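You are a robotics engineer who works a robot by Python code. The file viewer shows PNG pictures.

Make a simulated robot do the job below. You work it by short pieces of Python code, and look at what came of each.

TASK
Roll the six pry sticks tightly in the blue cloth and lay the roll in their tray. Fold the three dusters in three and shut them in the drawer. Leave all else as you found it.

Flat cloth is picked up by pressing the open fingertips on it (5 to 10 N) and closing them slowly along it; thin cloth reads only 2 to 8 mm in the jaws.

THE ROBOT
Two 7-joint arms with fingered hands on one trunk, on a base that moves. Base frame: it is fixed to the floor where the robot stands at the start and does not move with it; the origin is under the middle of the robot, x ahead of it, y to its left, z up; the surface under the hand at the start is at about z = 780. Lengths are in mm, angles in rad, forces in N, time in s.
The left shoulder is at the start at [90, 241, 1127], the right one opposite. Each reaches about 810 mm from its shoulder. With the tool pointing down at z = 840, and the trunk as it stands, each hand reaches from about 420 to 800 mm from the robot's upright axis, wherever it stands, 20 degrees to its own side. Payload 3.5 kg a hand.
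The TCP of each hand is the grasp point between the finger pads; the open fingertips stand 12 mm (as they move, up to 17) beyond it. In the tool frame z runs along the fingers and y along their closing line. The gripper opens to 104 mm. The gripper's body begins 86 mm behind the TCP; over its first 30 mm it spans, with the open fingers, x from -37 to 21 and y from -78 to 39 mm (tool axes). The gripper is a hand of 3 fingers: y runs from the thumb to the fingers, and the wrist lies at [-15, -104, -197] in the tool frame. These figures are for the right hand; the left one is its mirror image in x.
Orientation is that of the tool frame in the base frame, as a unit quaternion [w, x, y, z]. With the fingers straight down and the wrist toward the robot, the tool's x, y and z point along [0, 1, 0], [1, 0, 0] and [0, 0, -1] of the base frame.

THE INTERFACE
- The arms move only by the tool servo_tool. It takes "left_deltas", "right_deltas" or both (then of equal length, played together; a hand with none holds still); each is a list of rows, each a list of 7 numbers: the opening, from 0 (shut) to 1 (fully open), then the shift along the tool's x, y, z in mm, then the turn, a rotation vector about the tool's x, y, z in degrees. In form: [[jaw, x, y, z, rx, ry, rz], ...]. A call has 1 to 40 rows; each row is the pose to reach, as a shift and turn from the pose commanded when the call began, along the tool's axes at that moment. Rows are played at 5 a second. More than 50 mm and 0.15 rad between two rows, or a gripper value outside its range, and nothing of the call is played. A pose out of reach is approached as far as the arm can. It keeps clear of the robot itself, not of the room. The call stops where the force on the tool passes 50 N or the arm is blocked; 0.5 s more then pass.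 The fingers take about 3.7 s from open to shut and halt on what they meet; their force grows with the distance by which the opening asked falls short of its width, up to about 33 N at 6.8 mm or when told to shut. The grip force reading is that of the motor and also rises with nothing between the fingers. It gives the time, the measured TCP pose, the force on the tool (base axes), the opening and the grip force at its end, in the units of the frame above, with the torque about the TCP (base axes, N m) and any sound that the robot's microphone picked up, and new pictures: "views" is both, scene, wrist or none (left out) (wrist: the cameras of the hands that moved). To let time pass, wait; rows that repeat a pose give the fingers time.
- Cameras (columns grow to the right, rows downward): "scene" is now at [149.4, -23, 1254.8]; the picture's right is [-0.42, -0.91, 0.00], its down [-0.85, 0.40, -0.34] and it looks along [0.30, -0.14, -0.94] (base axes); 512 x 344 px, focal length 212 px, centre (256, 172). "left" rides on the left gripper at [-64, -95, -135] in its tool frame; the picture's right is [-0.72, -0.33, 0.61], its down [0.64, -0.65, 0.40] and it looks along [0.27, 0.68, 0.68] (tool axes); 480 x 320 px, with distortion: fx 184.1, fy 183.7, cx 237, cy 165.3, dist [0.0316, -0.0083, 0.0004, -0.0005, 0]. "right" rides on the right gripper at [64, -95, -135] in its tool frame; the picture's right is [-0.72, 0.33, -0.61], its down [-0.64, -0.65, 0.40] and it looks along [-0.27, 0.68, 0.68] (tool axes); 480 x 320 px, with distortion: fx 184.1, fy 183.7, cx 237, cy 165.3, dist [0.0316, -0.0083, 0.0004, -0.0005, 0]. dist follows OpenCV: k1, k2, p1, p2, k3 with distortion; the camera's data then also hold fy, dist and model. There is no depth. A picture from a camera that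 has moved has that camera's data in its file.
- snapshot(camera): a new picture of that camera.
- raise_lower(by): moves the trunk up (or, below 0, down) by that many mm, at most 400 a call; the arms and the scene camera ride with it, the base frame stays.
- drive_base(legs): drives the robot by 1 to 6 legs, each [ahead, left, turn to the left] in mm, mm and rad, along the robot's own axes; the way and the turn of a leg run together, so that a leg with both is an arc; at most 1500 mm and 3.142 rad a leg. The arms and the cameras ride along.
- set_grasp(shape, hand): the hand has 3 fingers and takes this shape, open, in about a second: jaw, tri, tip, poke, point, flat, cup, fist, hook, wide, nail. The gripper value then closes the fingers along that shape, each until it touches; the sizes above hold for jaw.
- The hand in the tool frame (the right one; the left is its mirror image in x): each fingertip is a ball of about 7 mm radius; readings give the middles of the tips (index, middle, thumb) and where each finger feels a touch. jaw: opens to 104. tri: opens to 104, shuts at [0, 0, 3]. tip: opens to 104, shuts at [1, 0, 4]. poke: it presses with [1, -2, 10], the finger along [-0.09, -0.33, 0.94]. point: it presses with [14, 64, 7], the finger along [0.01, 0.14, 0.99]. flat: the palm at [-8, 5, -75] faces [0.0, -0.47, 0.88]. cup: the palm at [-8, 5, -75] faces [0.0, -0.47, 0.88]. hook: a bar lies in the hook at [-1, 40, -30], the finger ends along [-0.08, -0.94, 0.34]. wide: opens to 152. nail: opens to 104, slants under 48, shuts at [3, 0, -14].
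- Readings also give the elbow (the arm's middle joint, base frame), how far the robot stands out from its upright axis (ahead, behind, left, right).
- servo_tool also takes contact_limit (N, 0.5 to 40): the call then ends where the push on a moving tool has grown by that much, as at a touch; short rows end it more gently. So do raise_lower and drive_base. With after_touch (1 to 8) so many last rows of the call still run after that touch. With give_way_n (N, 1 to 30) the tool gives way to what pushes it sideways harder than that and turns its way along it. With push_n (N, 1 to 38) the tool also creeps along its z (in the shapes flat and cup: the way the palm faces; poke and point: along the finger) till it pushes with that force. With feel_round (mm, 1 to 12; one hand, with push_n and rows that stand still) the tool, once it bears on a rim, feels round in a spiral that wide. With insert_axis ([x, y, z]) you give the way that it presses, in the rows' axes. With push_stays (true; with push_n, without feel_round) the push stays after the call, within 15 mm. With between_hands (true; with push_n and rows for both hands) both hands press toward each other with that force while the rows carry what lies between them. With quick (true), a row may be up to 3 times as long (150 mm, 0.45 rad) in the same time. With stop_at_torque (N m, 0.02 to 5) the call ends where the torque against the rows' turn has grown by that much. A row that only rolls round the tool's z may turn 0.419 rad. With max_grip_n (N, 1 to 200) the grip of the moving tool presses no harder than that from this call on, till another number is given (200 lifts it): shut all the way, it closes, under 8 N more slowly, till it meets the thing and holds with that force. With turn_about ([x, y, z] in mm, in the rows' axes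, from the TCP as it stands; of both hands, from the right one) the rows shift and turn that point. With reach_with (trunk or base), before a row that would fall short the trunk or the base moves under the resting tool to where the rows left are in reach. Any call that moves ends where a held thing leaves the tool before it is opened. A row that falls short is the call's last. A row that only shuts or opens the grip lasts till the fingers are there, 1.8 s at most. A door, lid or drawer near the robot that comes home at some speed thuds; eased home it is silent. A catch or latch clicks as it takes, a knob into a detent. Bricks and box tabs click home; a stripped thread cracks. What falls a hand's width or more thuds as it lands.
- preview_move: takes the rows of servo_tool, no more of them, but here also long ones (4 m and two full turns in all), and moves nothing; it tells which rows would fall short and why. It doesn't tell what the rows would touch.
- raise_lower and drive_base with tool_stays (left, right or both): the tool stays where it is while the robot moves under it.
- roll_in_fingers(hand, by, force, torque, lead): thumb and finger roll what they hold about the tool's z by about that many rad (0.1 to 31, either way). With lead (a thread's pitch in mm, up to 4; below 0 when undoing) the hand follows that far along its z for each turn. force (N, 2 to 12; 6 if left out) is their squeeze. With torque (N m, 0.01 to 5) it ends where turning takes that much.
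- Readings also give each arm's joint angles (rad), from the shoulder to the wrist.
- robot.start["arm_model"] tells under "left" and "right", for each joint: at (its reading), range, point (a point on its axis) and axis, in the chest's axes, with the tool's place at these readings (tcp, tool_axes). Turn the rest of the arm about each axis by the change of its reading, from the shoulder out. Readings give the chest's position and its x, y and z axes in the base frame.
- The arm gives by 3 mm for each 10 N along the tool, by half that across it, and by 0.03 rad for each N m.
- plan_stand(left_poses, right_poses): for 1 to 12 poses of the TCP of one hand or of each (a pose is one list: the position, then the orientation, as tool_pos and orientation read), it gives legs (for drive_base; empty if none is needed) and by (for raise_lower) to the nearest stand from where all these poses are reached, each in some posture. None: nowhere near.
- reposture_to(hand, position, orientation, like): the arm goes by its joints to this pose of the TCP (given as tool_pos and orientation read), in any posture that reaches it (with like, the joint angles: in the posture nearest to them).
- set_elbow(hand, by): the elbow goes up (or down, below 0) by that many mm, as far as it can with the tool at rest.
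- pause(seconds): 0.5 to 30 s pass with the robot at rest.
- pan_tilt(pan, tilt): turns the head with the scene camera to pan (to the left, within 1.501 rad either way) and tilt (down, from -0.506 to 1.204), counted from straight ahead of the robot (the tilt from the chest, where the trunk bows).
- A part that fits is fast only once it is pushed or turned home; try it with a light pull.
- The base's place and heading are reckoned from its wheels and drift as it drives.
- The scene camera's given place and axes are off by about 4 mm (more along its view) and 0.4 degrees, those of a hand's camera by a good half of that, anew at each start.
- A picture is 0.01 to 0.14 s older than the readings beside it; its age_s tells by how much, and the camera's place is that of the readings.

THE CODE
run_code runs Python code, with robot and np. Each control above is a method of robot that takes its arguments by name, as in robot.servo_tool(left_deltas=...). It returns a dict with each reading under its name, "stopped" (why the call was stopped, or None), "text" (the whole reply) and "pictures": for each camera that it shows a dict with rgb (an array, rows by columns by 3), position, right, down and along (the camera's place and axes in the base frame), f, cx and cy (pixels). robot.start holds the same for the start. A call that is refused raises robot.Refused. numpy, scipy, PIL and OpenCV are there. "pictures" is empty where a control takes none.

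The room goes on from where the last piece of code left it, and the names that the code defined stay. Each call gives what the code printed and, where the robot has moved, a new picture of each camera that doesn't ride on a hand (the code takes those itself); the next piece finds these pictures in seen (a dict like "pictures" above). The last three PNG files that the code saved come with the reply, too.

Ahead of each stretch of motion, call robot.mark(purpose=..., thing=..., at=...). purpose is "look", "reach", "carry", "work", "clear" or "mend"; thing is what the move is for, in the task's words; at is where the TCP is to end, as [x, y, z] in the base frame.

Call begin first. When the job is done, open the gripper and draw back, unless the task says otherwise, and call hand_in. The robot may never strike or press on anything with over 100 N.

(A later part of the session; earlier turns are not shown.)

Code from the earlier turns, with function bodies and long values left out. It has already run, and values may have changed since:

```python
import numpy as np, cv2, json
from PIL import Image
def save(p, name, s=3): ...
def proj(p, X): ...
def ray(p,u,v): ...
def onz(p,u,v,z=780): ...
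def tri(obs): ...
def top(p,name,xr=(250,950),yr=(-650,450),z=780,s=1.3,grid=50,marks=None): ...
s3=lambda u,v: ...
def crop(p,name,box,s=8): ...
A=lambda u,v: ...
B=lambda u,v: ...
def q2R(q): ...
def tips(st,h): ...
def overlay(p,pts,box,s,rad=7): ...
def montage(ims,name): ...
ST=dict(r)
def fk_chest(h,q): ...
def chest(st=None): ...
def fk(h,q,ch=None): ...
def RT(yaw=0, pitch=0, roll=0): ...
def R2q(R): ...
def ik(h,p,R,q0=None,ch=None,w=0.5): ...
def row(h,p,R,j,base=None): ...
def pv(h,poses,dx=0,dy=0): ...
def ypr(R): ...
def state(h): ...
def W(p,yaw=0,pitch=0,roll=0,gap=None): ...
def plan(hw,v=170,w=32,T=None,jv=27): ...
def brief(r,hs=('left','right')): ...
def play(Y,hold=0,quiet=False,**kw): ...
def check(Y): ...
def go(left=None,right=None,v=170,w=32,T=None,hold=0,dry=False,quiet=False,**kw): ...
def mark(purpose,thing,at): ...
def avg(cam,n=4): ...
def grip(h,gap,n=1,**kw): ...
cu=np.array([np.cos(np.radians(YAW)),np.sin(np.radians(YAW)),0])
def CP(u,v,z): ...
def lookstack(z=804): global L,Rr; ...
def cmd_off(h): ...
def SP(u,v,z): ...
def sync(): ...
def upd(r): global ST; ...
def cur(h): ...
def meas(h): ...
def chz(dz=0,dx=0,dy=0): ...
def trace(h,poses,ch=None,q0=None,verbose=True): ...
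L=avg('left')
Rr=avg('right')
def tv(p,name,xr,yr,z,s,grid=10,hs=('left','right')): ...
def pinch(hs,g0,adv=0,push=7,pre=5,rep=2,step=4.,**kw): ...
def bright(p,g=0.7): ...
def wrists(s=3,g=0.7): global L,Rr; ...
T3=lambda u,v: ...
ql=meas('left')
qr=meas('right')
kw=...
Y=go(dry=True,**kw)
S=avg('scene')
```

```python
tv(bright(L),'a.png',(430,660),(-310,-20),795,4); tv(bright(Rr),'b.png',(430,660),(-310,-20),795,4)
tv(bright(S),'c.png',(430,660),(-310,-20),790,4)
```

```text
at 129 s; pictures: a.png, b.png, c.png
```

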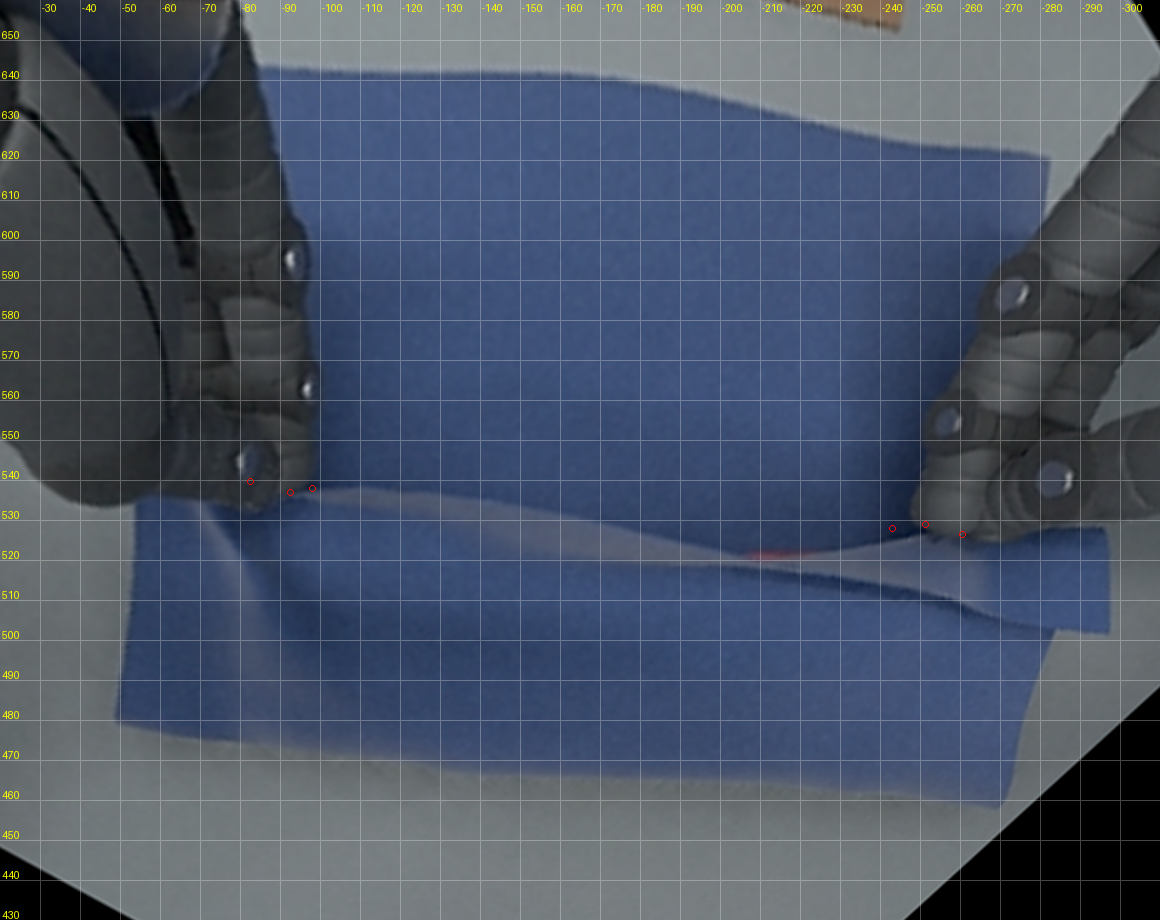

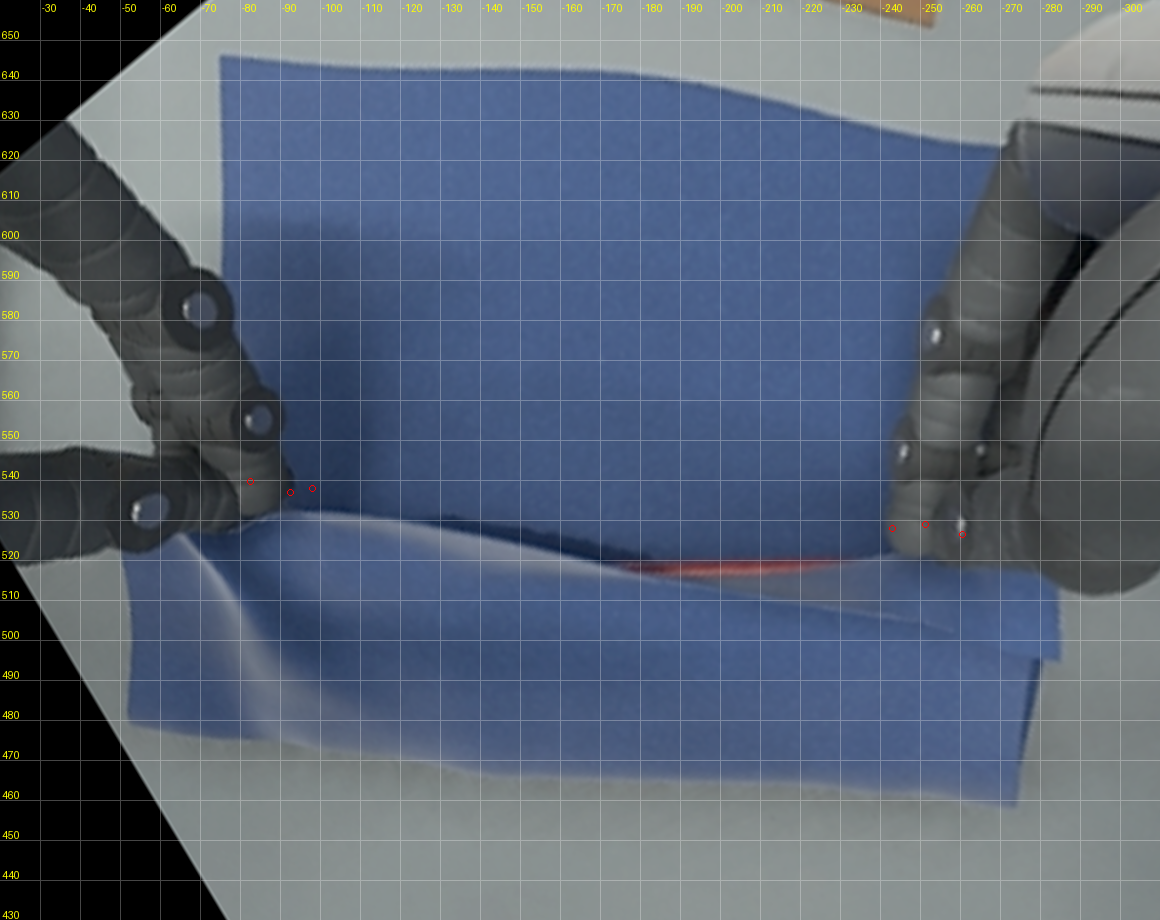

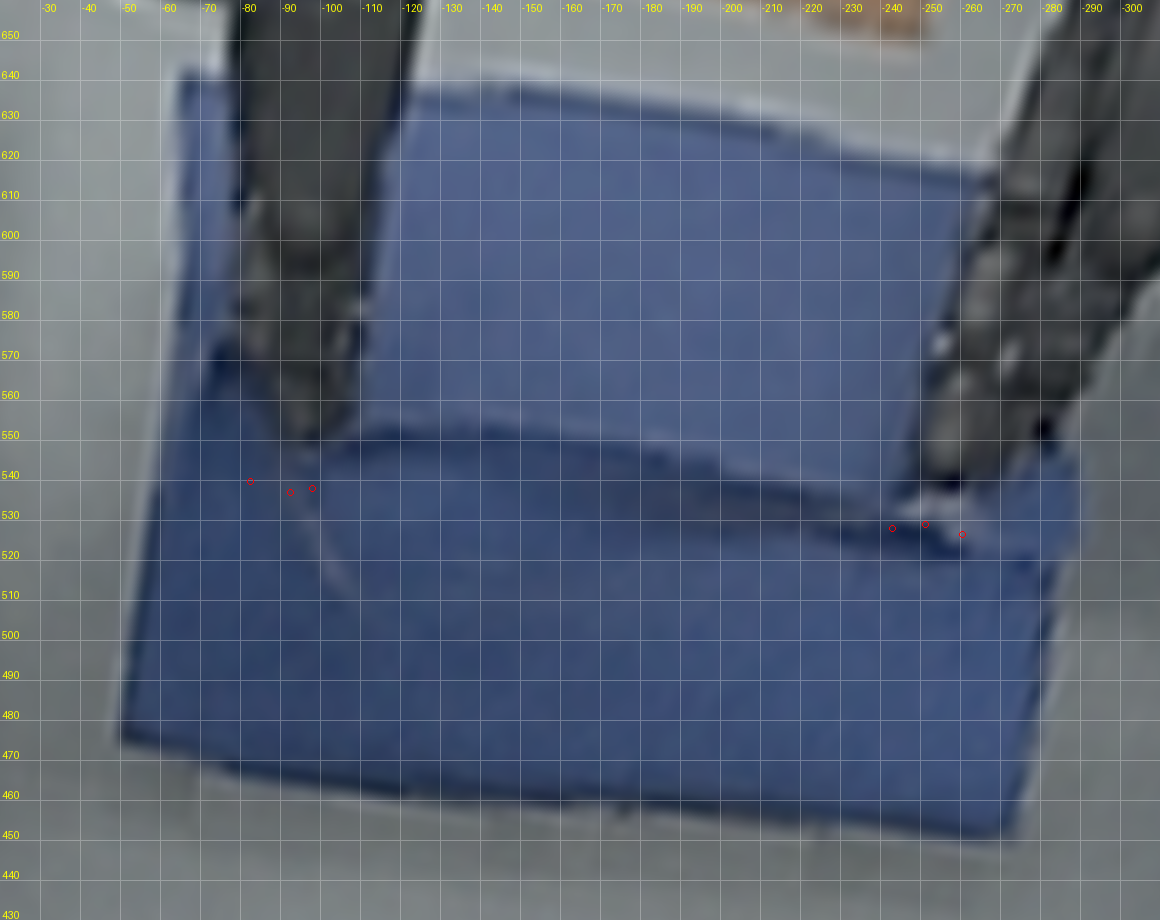

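```python
ql=meas('left'); qr=meas('right')
mark('work','blue cloth',qr+cu*8+[0,0,-13])
r=go(left=[W(ql+cu*8+[0,0,-13],-6,-23,-10)],right=[W(qr+cu*8+[0,0,-13],-5,-36,10)],T=[0.8])
mark('clear','blue cloth',[525,-235,855])
r=grip('right',16)
qr=meas('right')
r=go(right=[W(qr+[6,0,18],-5,-32,10,gap=28),W((522,-232,858),-5,-12,10,gap=52)],T=[0.6,1.0])
wrists()
S=avg('scene'); crop(bright(S),'c.png',(240,135,345,205),12)
```

```text
t 129.8 stopped: None
  left [541.8, -92.0, 810.3] [ -6.  -22.9  -9.9] F [0.1, 0.1, -0.6] gap 0.6 grip 32.6 elb [329.0, 147.0, 1095.0]
  right [533.7, -249.9, 811.3] [ -5.7 -36.    9.7] F [-1.0, -0.8, 0.1] gap 0.6 grip 32.9 elb [279.0, -333.0, 1016.0]
  + left joints allow a turn about the tool's z of [0.698, -0.175]
  + right joints allow a turn about the tool's z of [1.047, -0.873]
t 130.9 stopped: None
  right [533.7, -249.9, 811.3] [ -5.7 -36.    9.7] F [-0.8, -1.1, 0.1] gap 15.3 grip 0.2 elb [279.0, -333.0, 1016.0]
  + left_mean force [0.17, 0.0, -0.73]
  + right_mean force [-0.67, -0.9, 0.17]
  + right joints allow a turn about the tool's z of [1.047, -0.873]
t 133.0 stopped: None
  right [522.4, -232.3, 857.6] [ -5.1 -12.2   9.7] F [0.6, 0.2, 0.1] gap 50.4 grip 0.0 elb [210.0, -369.0, 975.0]
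  + right joints allow a turn about the tool's z of [0.873, -1.92]
at 133 s; pictures: scene, a.png, b.png, c.png
```

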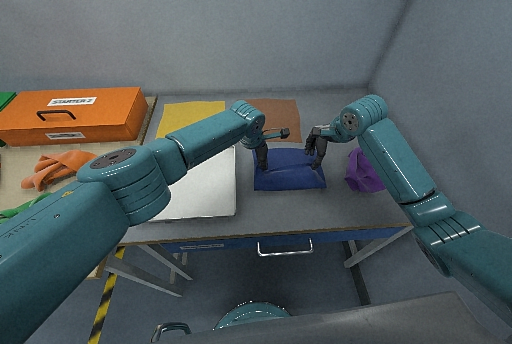

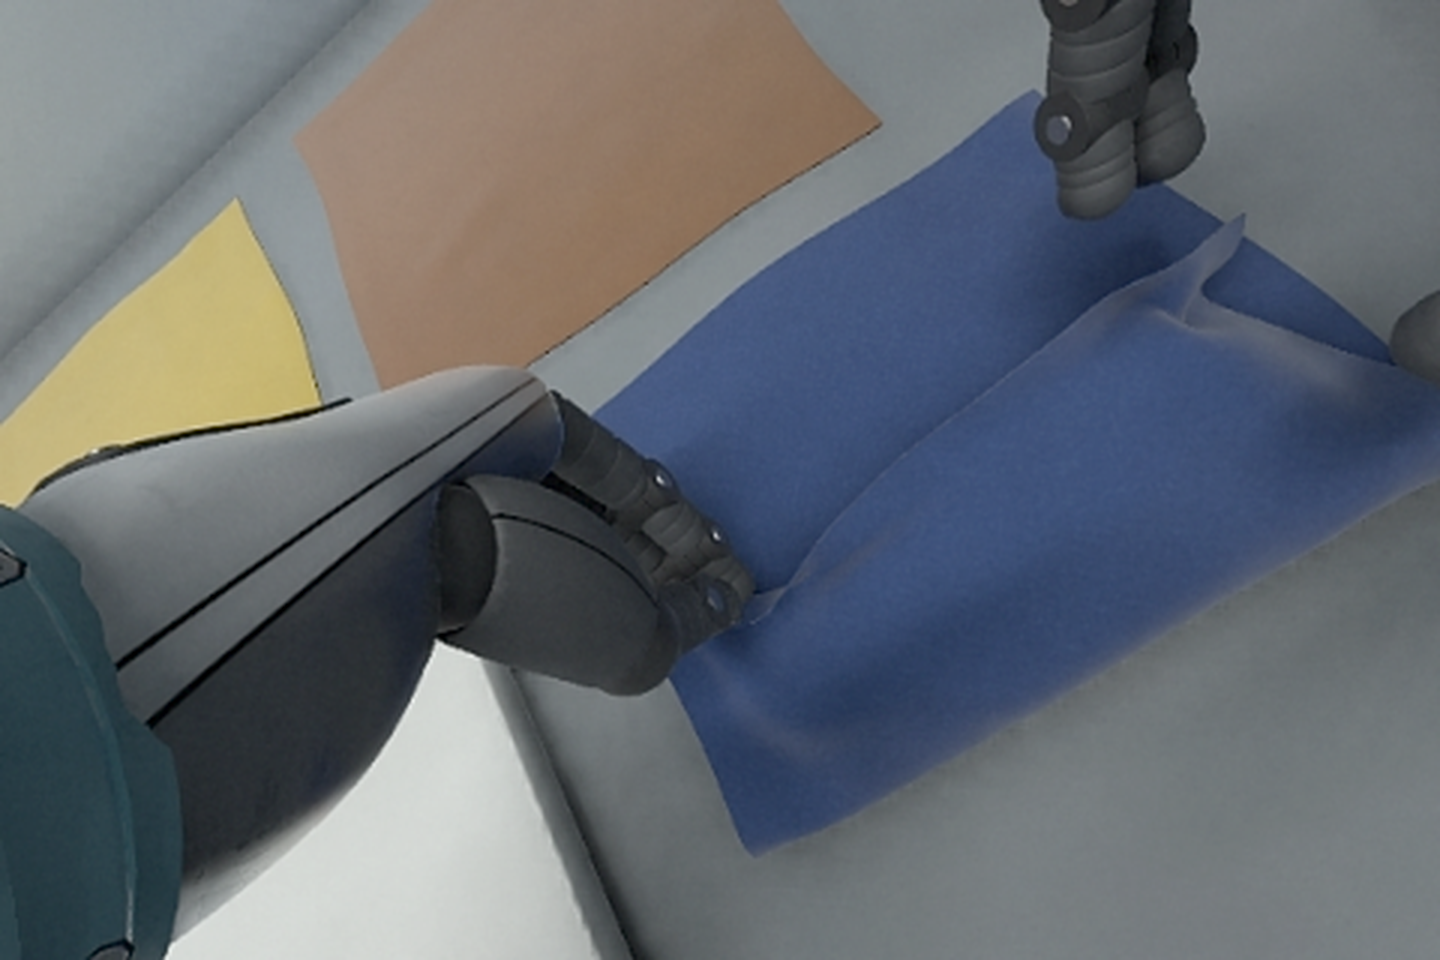

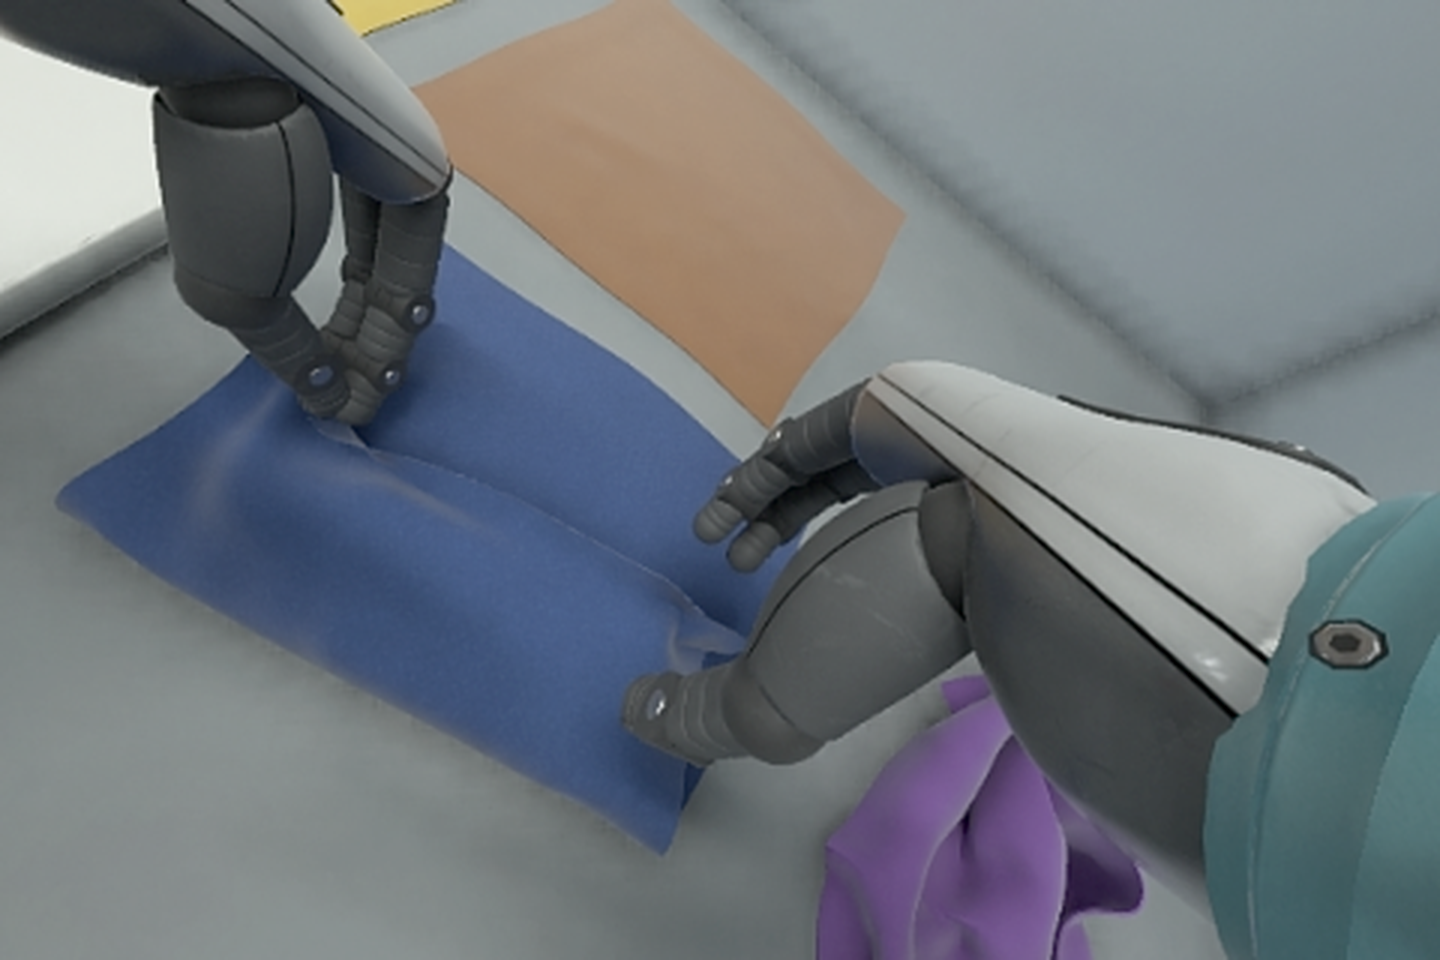

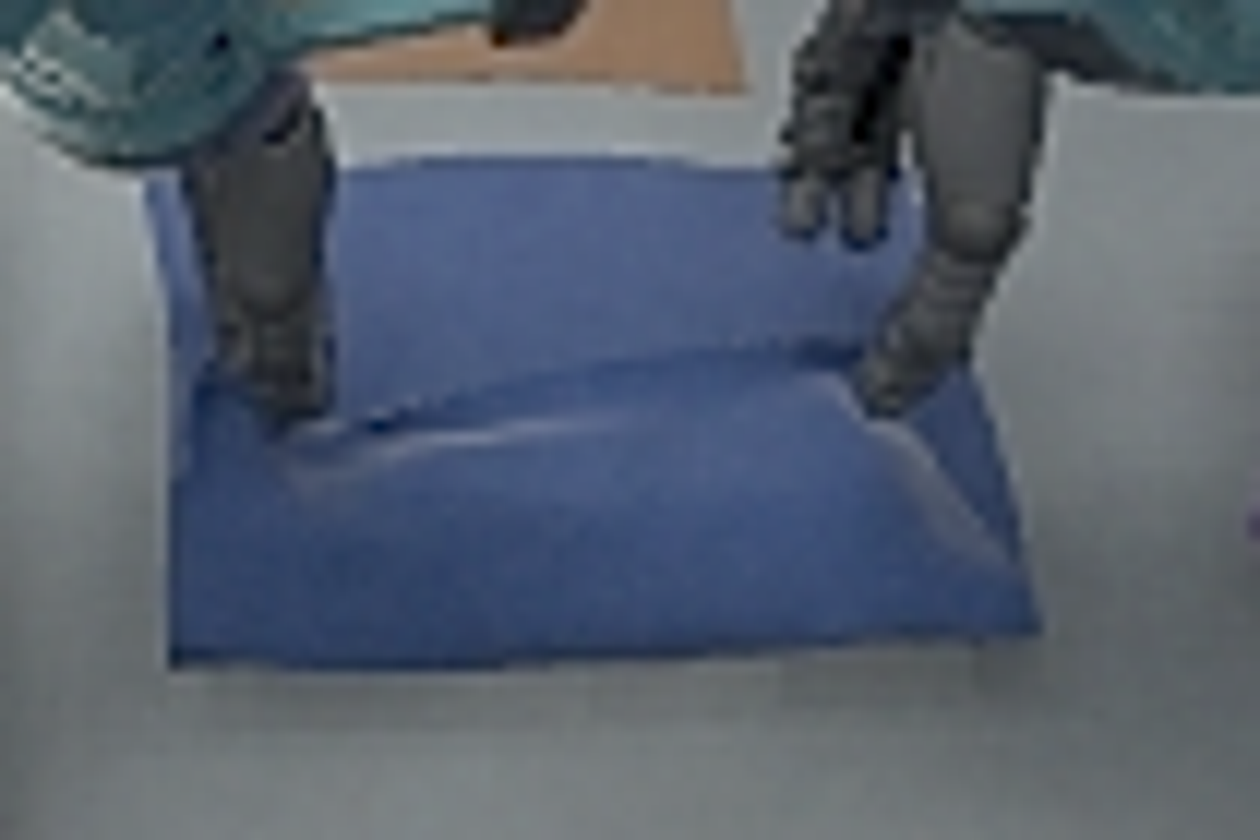

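```python
def curve3d(pA,ptsA,pB,ptsB):
    ptsB=np.array(ptsB,float); t=np.linspace(0,len(ptsB)-1,200)
    B=np.stack([np.interp(t,np.arange(len(ptsB)),ptsB[:,i]) for i in (0,1)],1)
    out=[]
    for a in ptsA:
        c=[tri([(pA,*a),(pB,*b)]) for b in B]; i=int(np.argmin([x[1].sum()+1e-3*abs(j-100) for j,x in enumerate(c)]))
        out.append(c[i][0]); print(c[i][0].round(1),c[i][1],i)
    return np.array(out)
SC=lambda u,v:(240+u/12,135+v/12)
curve3d(L,[T3(*x) for x in [(830,530),(880,478),(950,415),(1030,352),(1110,293)]],S,[SC(*x) for x in [(330,425),(400,410),(480,382),(600,355),(700,345),(830,338)]])
tv(bright(L),'a.png',(430,660),(-310,-20),800,4); tv(bright(Rr),'b.png',(430,660),(-310,-20),800,4)
```

```text
[ 543.5 -130.9  795.1] [0. 0.] 51
[ 545.5 -153.8  799.9] [0.2 0.2] 88
[ 546.3 -181.4  803.2] [0.1 0.1] 121
[ 546.1 -211.   802.3] [0. 0.] 162
[ 545.1 -238.9  800.6] [0. 0.] 192
at 133 s; pictures: a.png, b.png
```

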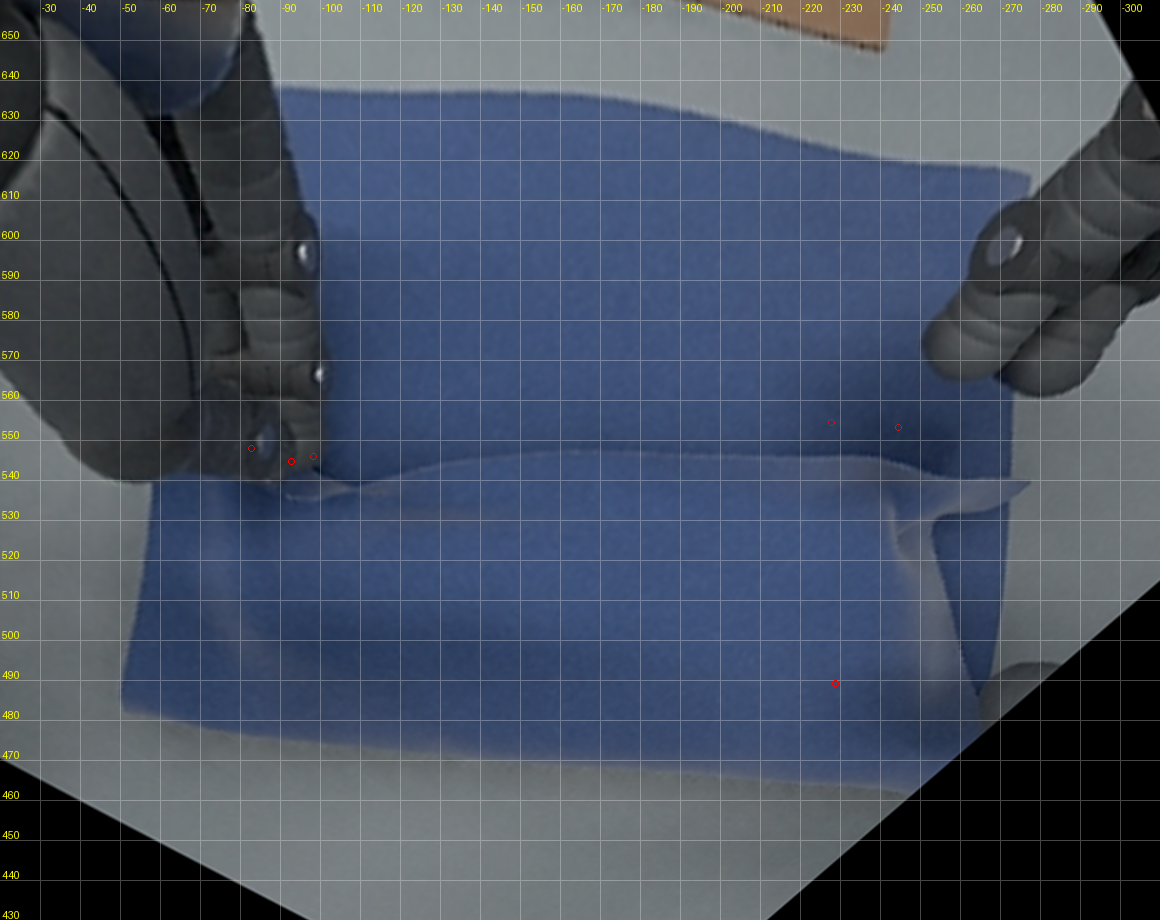

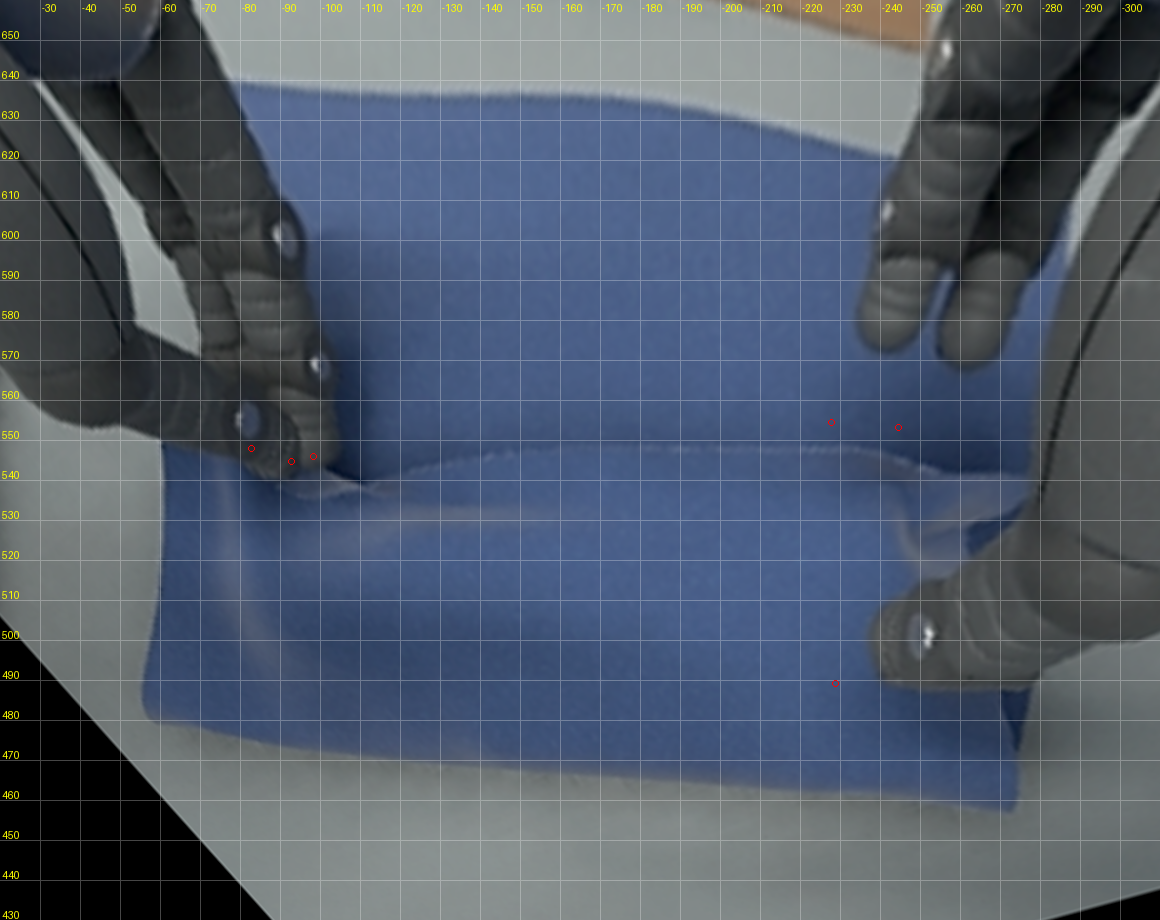

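```python
mark('clear','blue cloth',[545,0,860])
r=grip('left',16)
ql=meas('left'); qr=meas('right')
mark('reach','wrapped pry sticks',[497,-166,835])
kw=dict(left=[W(ql+[4,3,20],-7,-20,-10,gap=26),W((550,-40,858),-35,0,-5),W((552,10,862),-80,22,0)],
        right=[W(qr+[-1,2,1],-5,-11,9,gap=58),W((507,-200,852),-5,0,4,gap=72),W((497,-166,835),-4.5,6,0,gap=77)],T=[0.6,1.1,1.5])
Y=go(dry=True,**kw)
r=play(Y,hold=1)
print(tips(ST,'right').round(1))
wrists()
```

```text
t 134.0 stopped: None
  left [541.9, -92.1, 810.5] [ -6.  -22.9  -9.9] F [0.2, 0.0, -0.6] gap 16.8 grip 0.1 elb [329.0, 147.0, 1095.0]
  + left_mean force [0.19, 0.01, -0.75]
  + right_mean force [0.72, 0.27, 0.05]
  + left joints allow a turn about the tool's z of [0.698, -0.175]
17 rows every row is in reach
left fingertips at the last pose, as now bent (base frame): [[548.0, -7.0, 864.0], [566.0, -4.0, 865.0], [550.0, 23.0, 854.0]]
right fingertips at the last pose, as now bent (base frame): [[530.0, -162.0, 835.0], [529.0, -179.0, 835.0], [463.0, -163.0, 829.0]]
t 137.8 stopped: None
  left [551.5, 9.2, 862.8] [-79.9  22.1   0.2] F [-0.2, 0.4, -0.5] gap 25.5 grip 0.0 elb [312.0, 338.0, 1063.0]
  right [496.5, -165.3, 835.7] [-4.3  5.9  0.5] F [-0.2, -0.6, 0.0] gap 76.2 grip 0.1 elb [163.0, -340.0, 939.0]
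  + left joints allow a turn about the tool's z of [0.698, -0.349]
  + right joints allow a turn about the tool's z of [1.396, -4.014]
[[ 542.3 -162.4  837.1]
 [ 540.5 -179.5  836.4]
 [ 450.9 -161.3  828.4]]
at 138 s; pictures: scene, a.png, b.png
```

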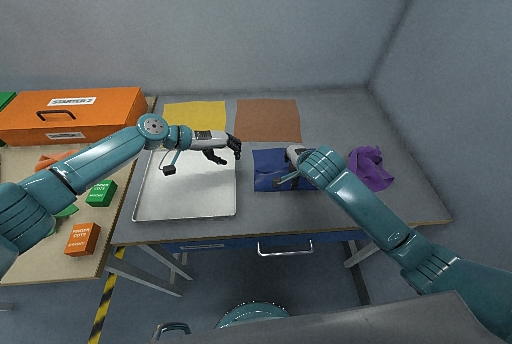

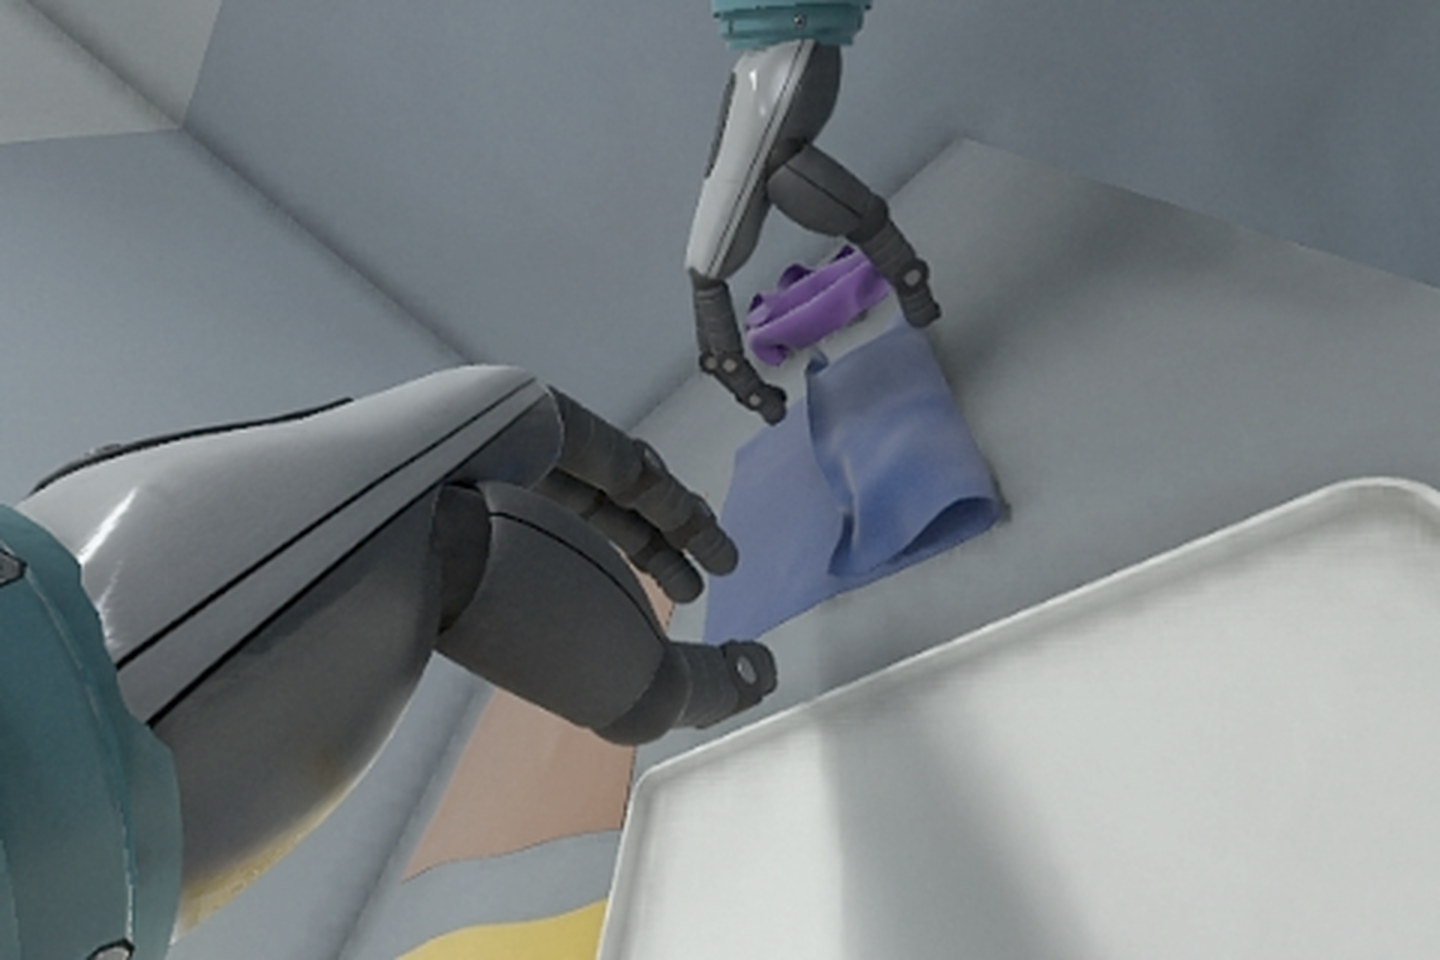

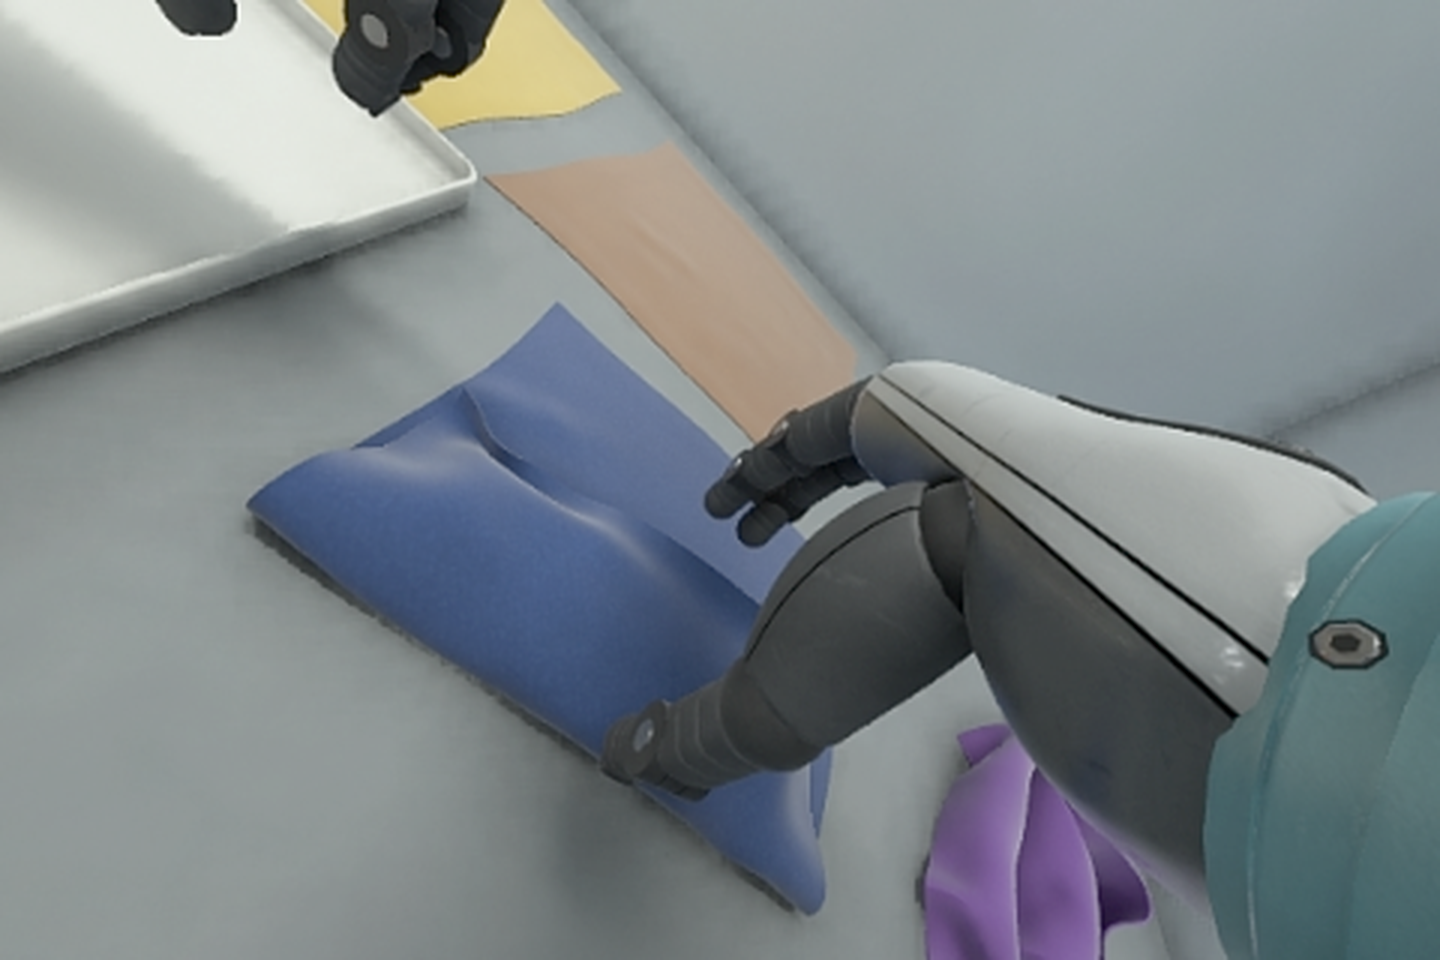

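```python
def vcam(p,target,half=110,size=(1100,700),up=(0,0,1)):
    a=np.array(target,float)-p['position']; D=np.linalg.norm(a); a/=D
    r_=np.cross(a,up); r_/=np.linalg.norm(r_); d_=np.cross(a,r_); f=size[0]/2/(half/D)
    q=dict(position=p['position'],right=r_,down=d_,along=a,f=f,cx=size[0]/2,cy=size[1]/2)
    u,v=np.meshgrid(np.arange(size[0])+.5,np.arange(size[1])+.5)
    X=p['position']+100*(((u-q['cx'])/f)[...,None]*r_+((v-q['cy'])/f)[...,None]*d_+a)
    uv=np.nan_to_num(proj(p,X),nan=-100).astype(np.float32)
    q['rgb']=cv2.remap(p['rgb'],uv[...,0],uv[...,1],cv2.INTER_CUBIC); return q
def norm(p,lo=1,hi=99.5,g=0.8):
    q=dict(p); a=p['rgb'].astype(float); l,h=np.percentile(a,[lo,hi]); q['rgb']=(255*np.clip((a-l*0.7)/(h-l*0.7),0,1)**g).astype(np.uint8); return q
def show(p,name,target,half=110,size=(1100,700),up=(0,0,1)):
    q=vcam(p,target,half,size,up); Image.fromarray(norm(q)['rgb']).save(name); return q
VL=show(L,'a.png',(520,-130,800))
tv(bright(Rr),'b.png',(430,660),(-310,-20),795,4)
print(L['position'])
```

```text
[463.9 134.4 951.6]
at 138 s; pictures: a.png, b.png
```

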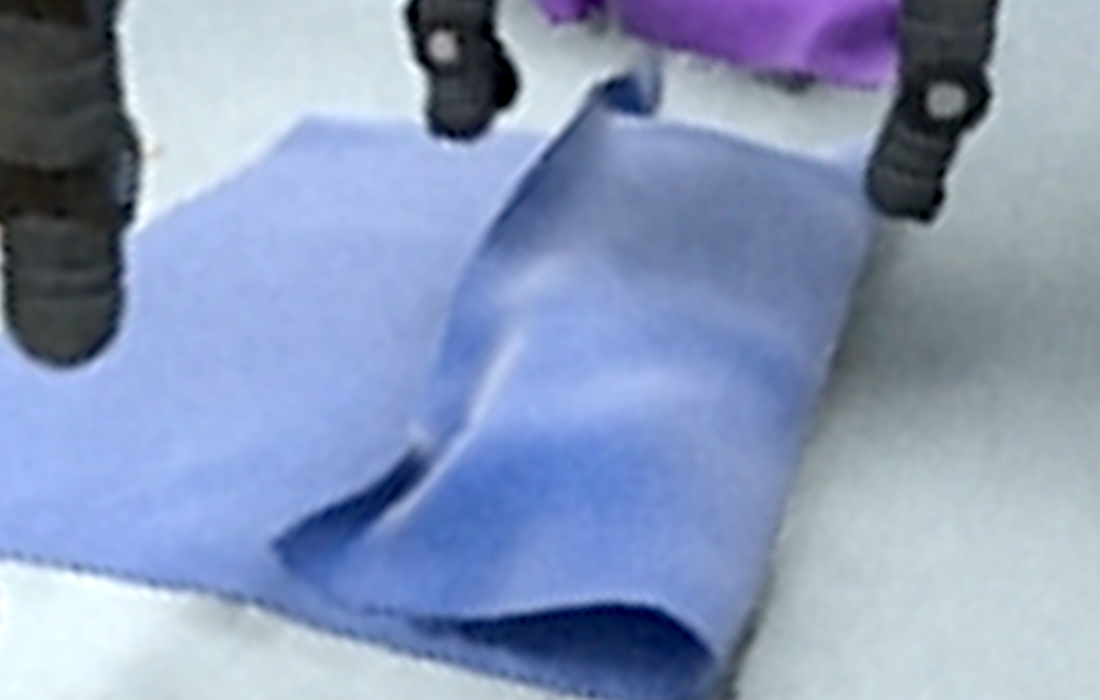

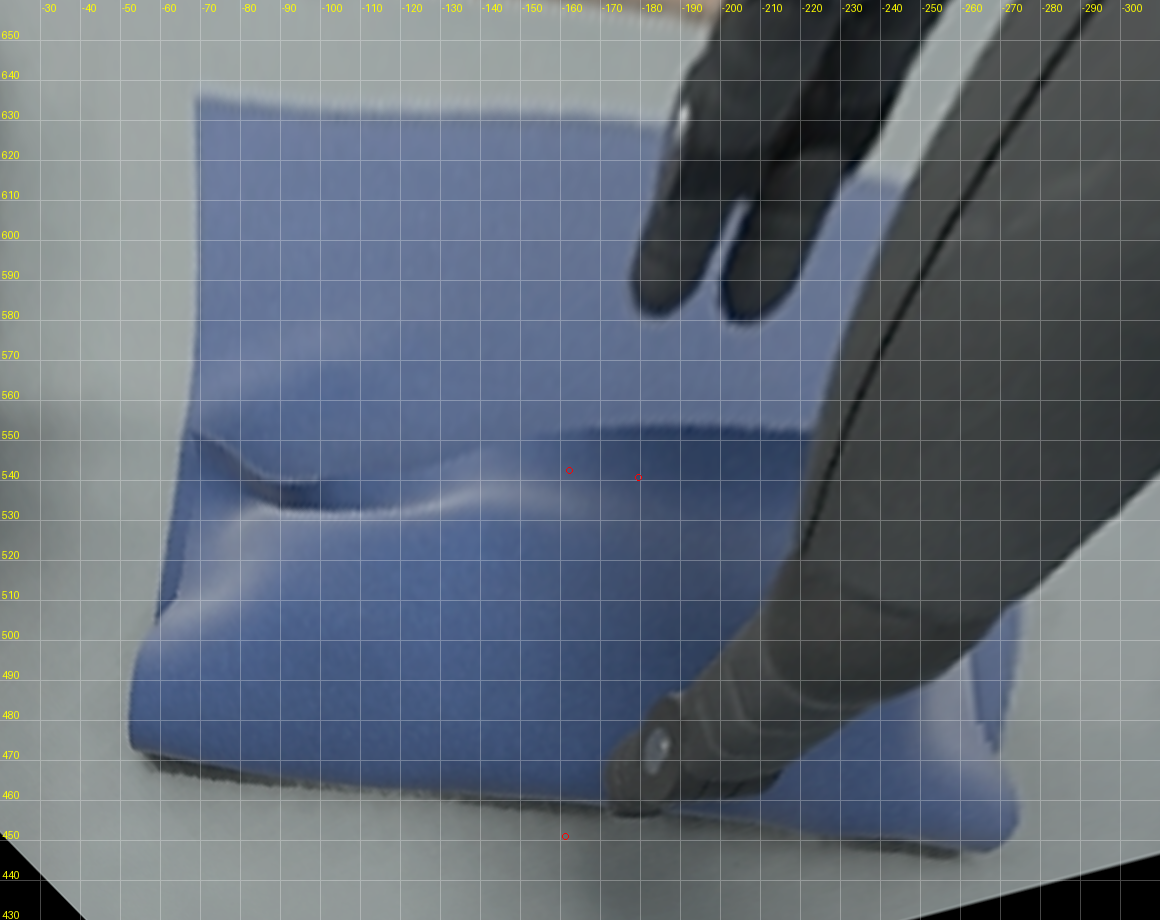

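```python
mark('reach','wrapped pry sticks',[497,-166,796.5])
r=go(right=[W((497,-166,796.5),-4.5,3,0,gap=77)],T=[1.2])
L=avg('left'); show(L,'a.png',(520,-130,800))
r=grip('right',30,1,max_grip_n=8)
print(tips(ST,'right').round(1))
L=avg('left'); show(L,'b.png',(520,-130,800)); Rr=avg('right'); save(bright(Rr),'c.png')
```

```text
t 139.5 stopped: None
  right [497.0, -166.5, 796.2] [-4.3  3.1 -0.2] F [1.1, -0.4, 0.3] gap 76.2 grip 0.0 elb [159.0, -335.0, 936.0]
  + right joints allow a turn about the tool's z of [1.745, -3.665]
t 140.8 stopped: None
  right [497.1, -166.5, 796.3] [-4.3  3.1 -0.2] F [1.0, -0.1, -0.1] gap 45.3 grip 7.8 elb [160.0, -335.0, 936.0]
  + left_mean force [-0.2, 0.39, -0.46]
  + right_mean force [0.82, -0.29, 0.01]
  + right_touch [[6.8, 23.1, 4.0], [-11.0, 23.3, 3.9], [-0.3, -26.0, 3.2]]
  + right joints allow a turn about the tool's z of [1.745, -3.665]
[[ 525.9 -162.8  794.3]
 [ 525.6 -179.8  793.9]
 [ 464.9 -164.2  791.6]]
at 141 s; pictures: scene, a.png, b.png, c.png
```

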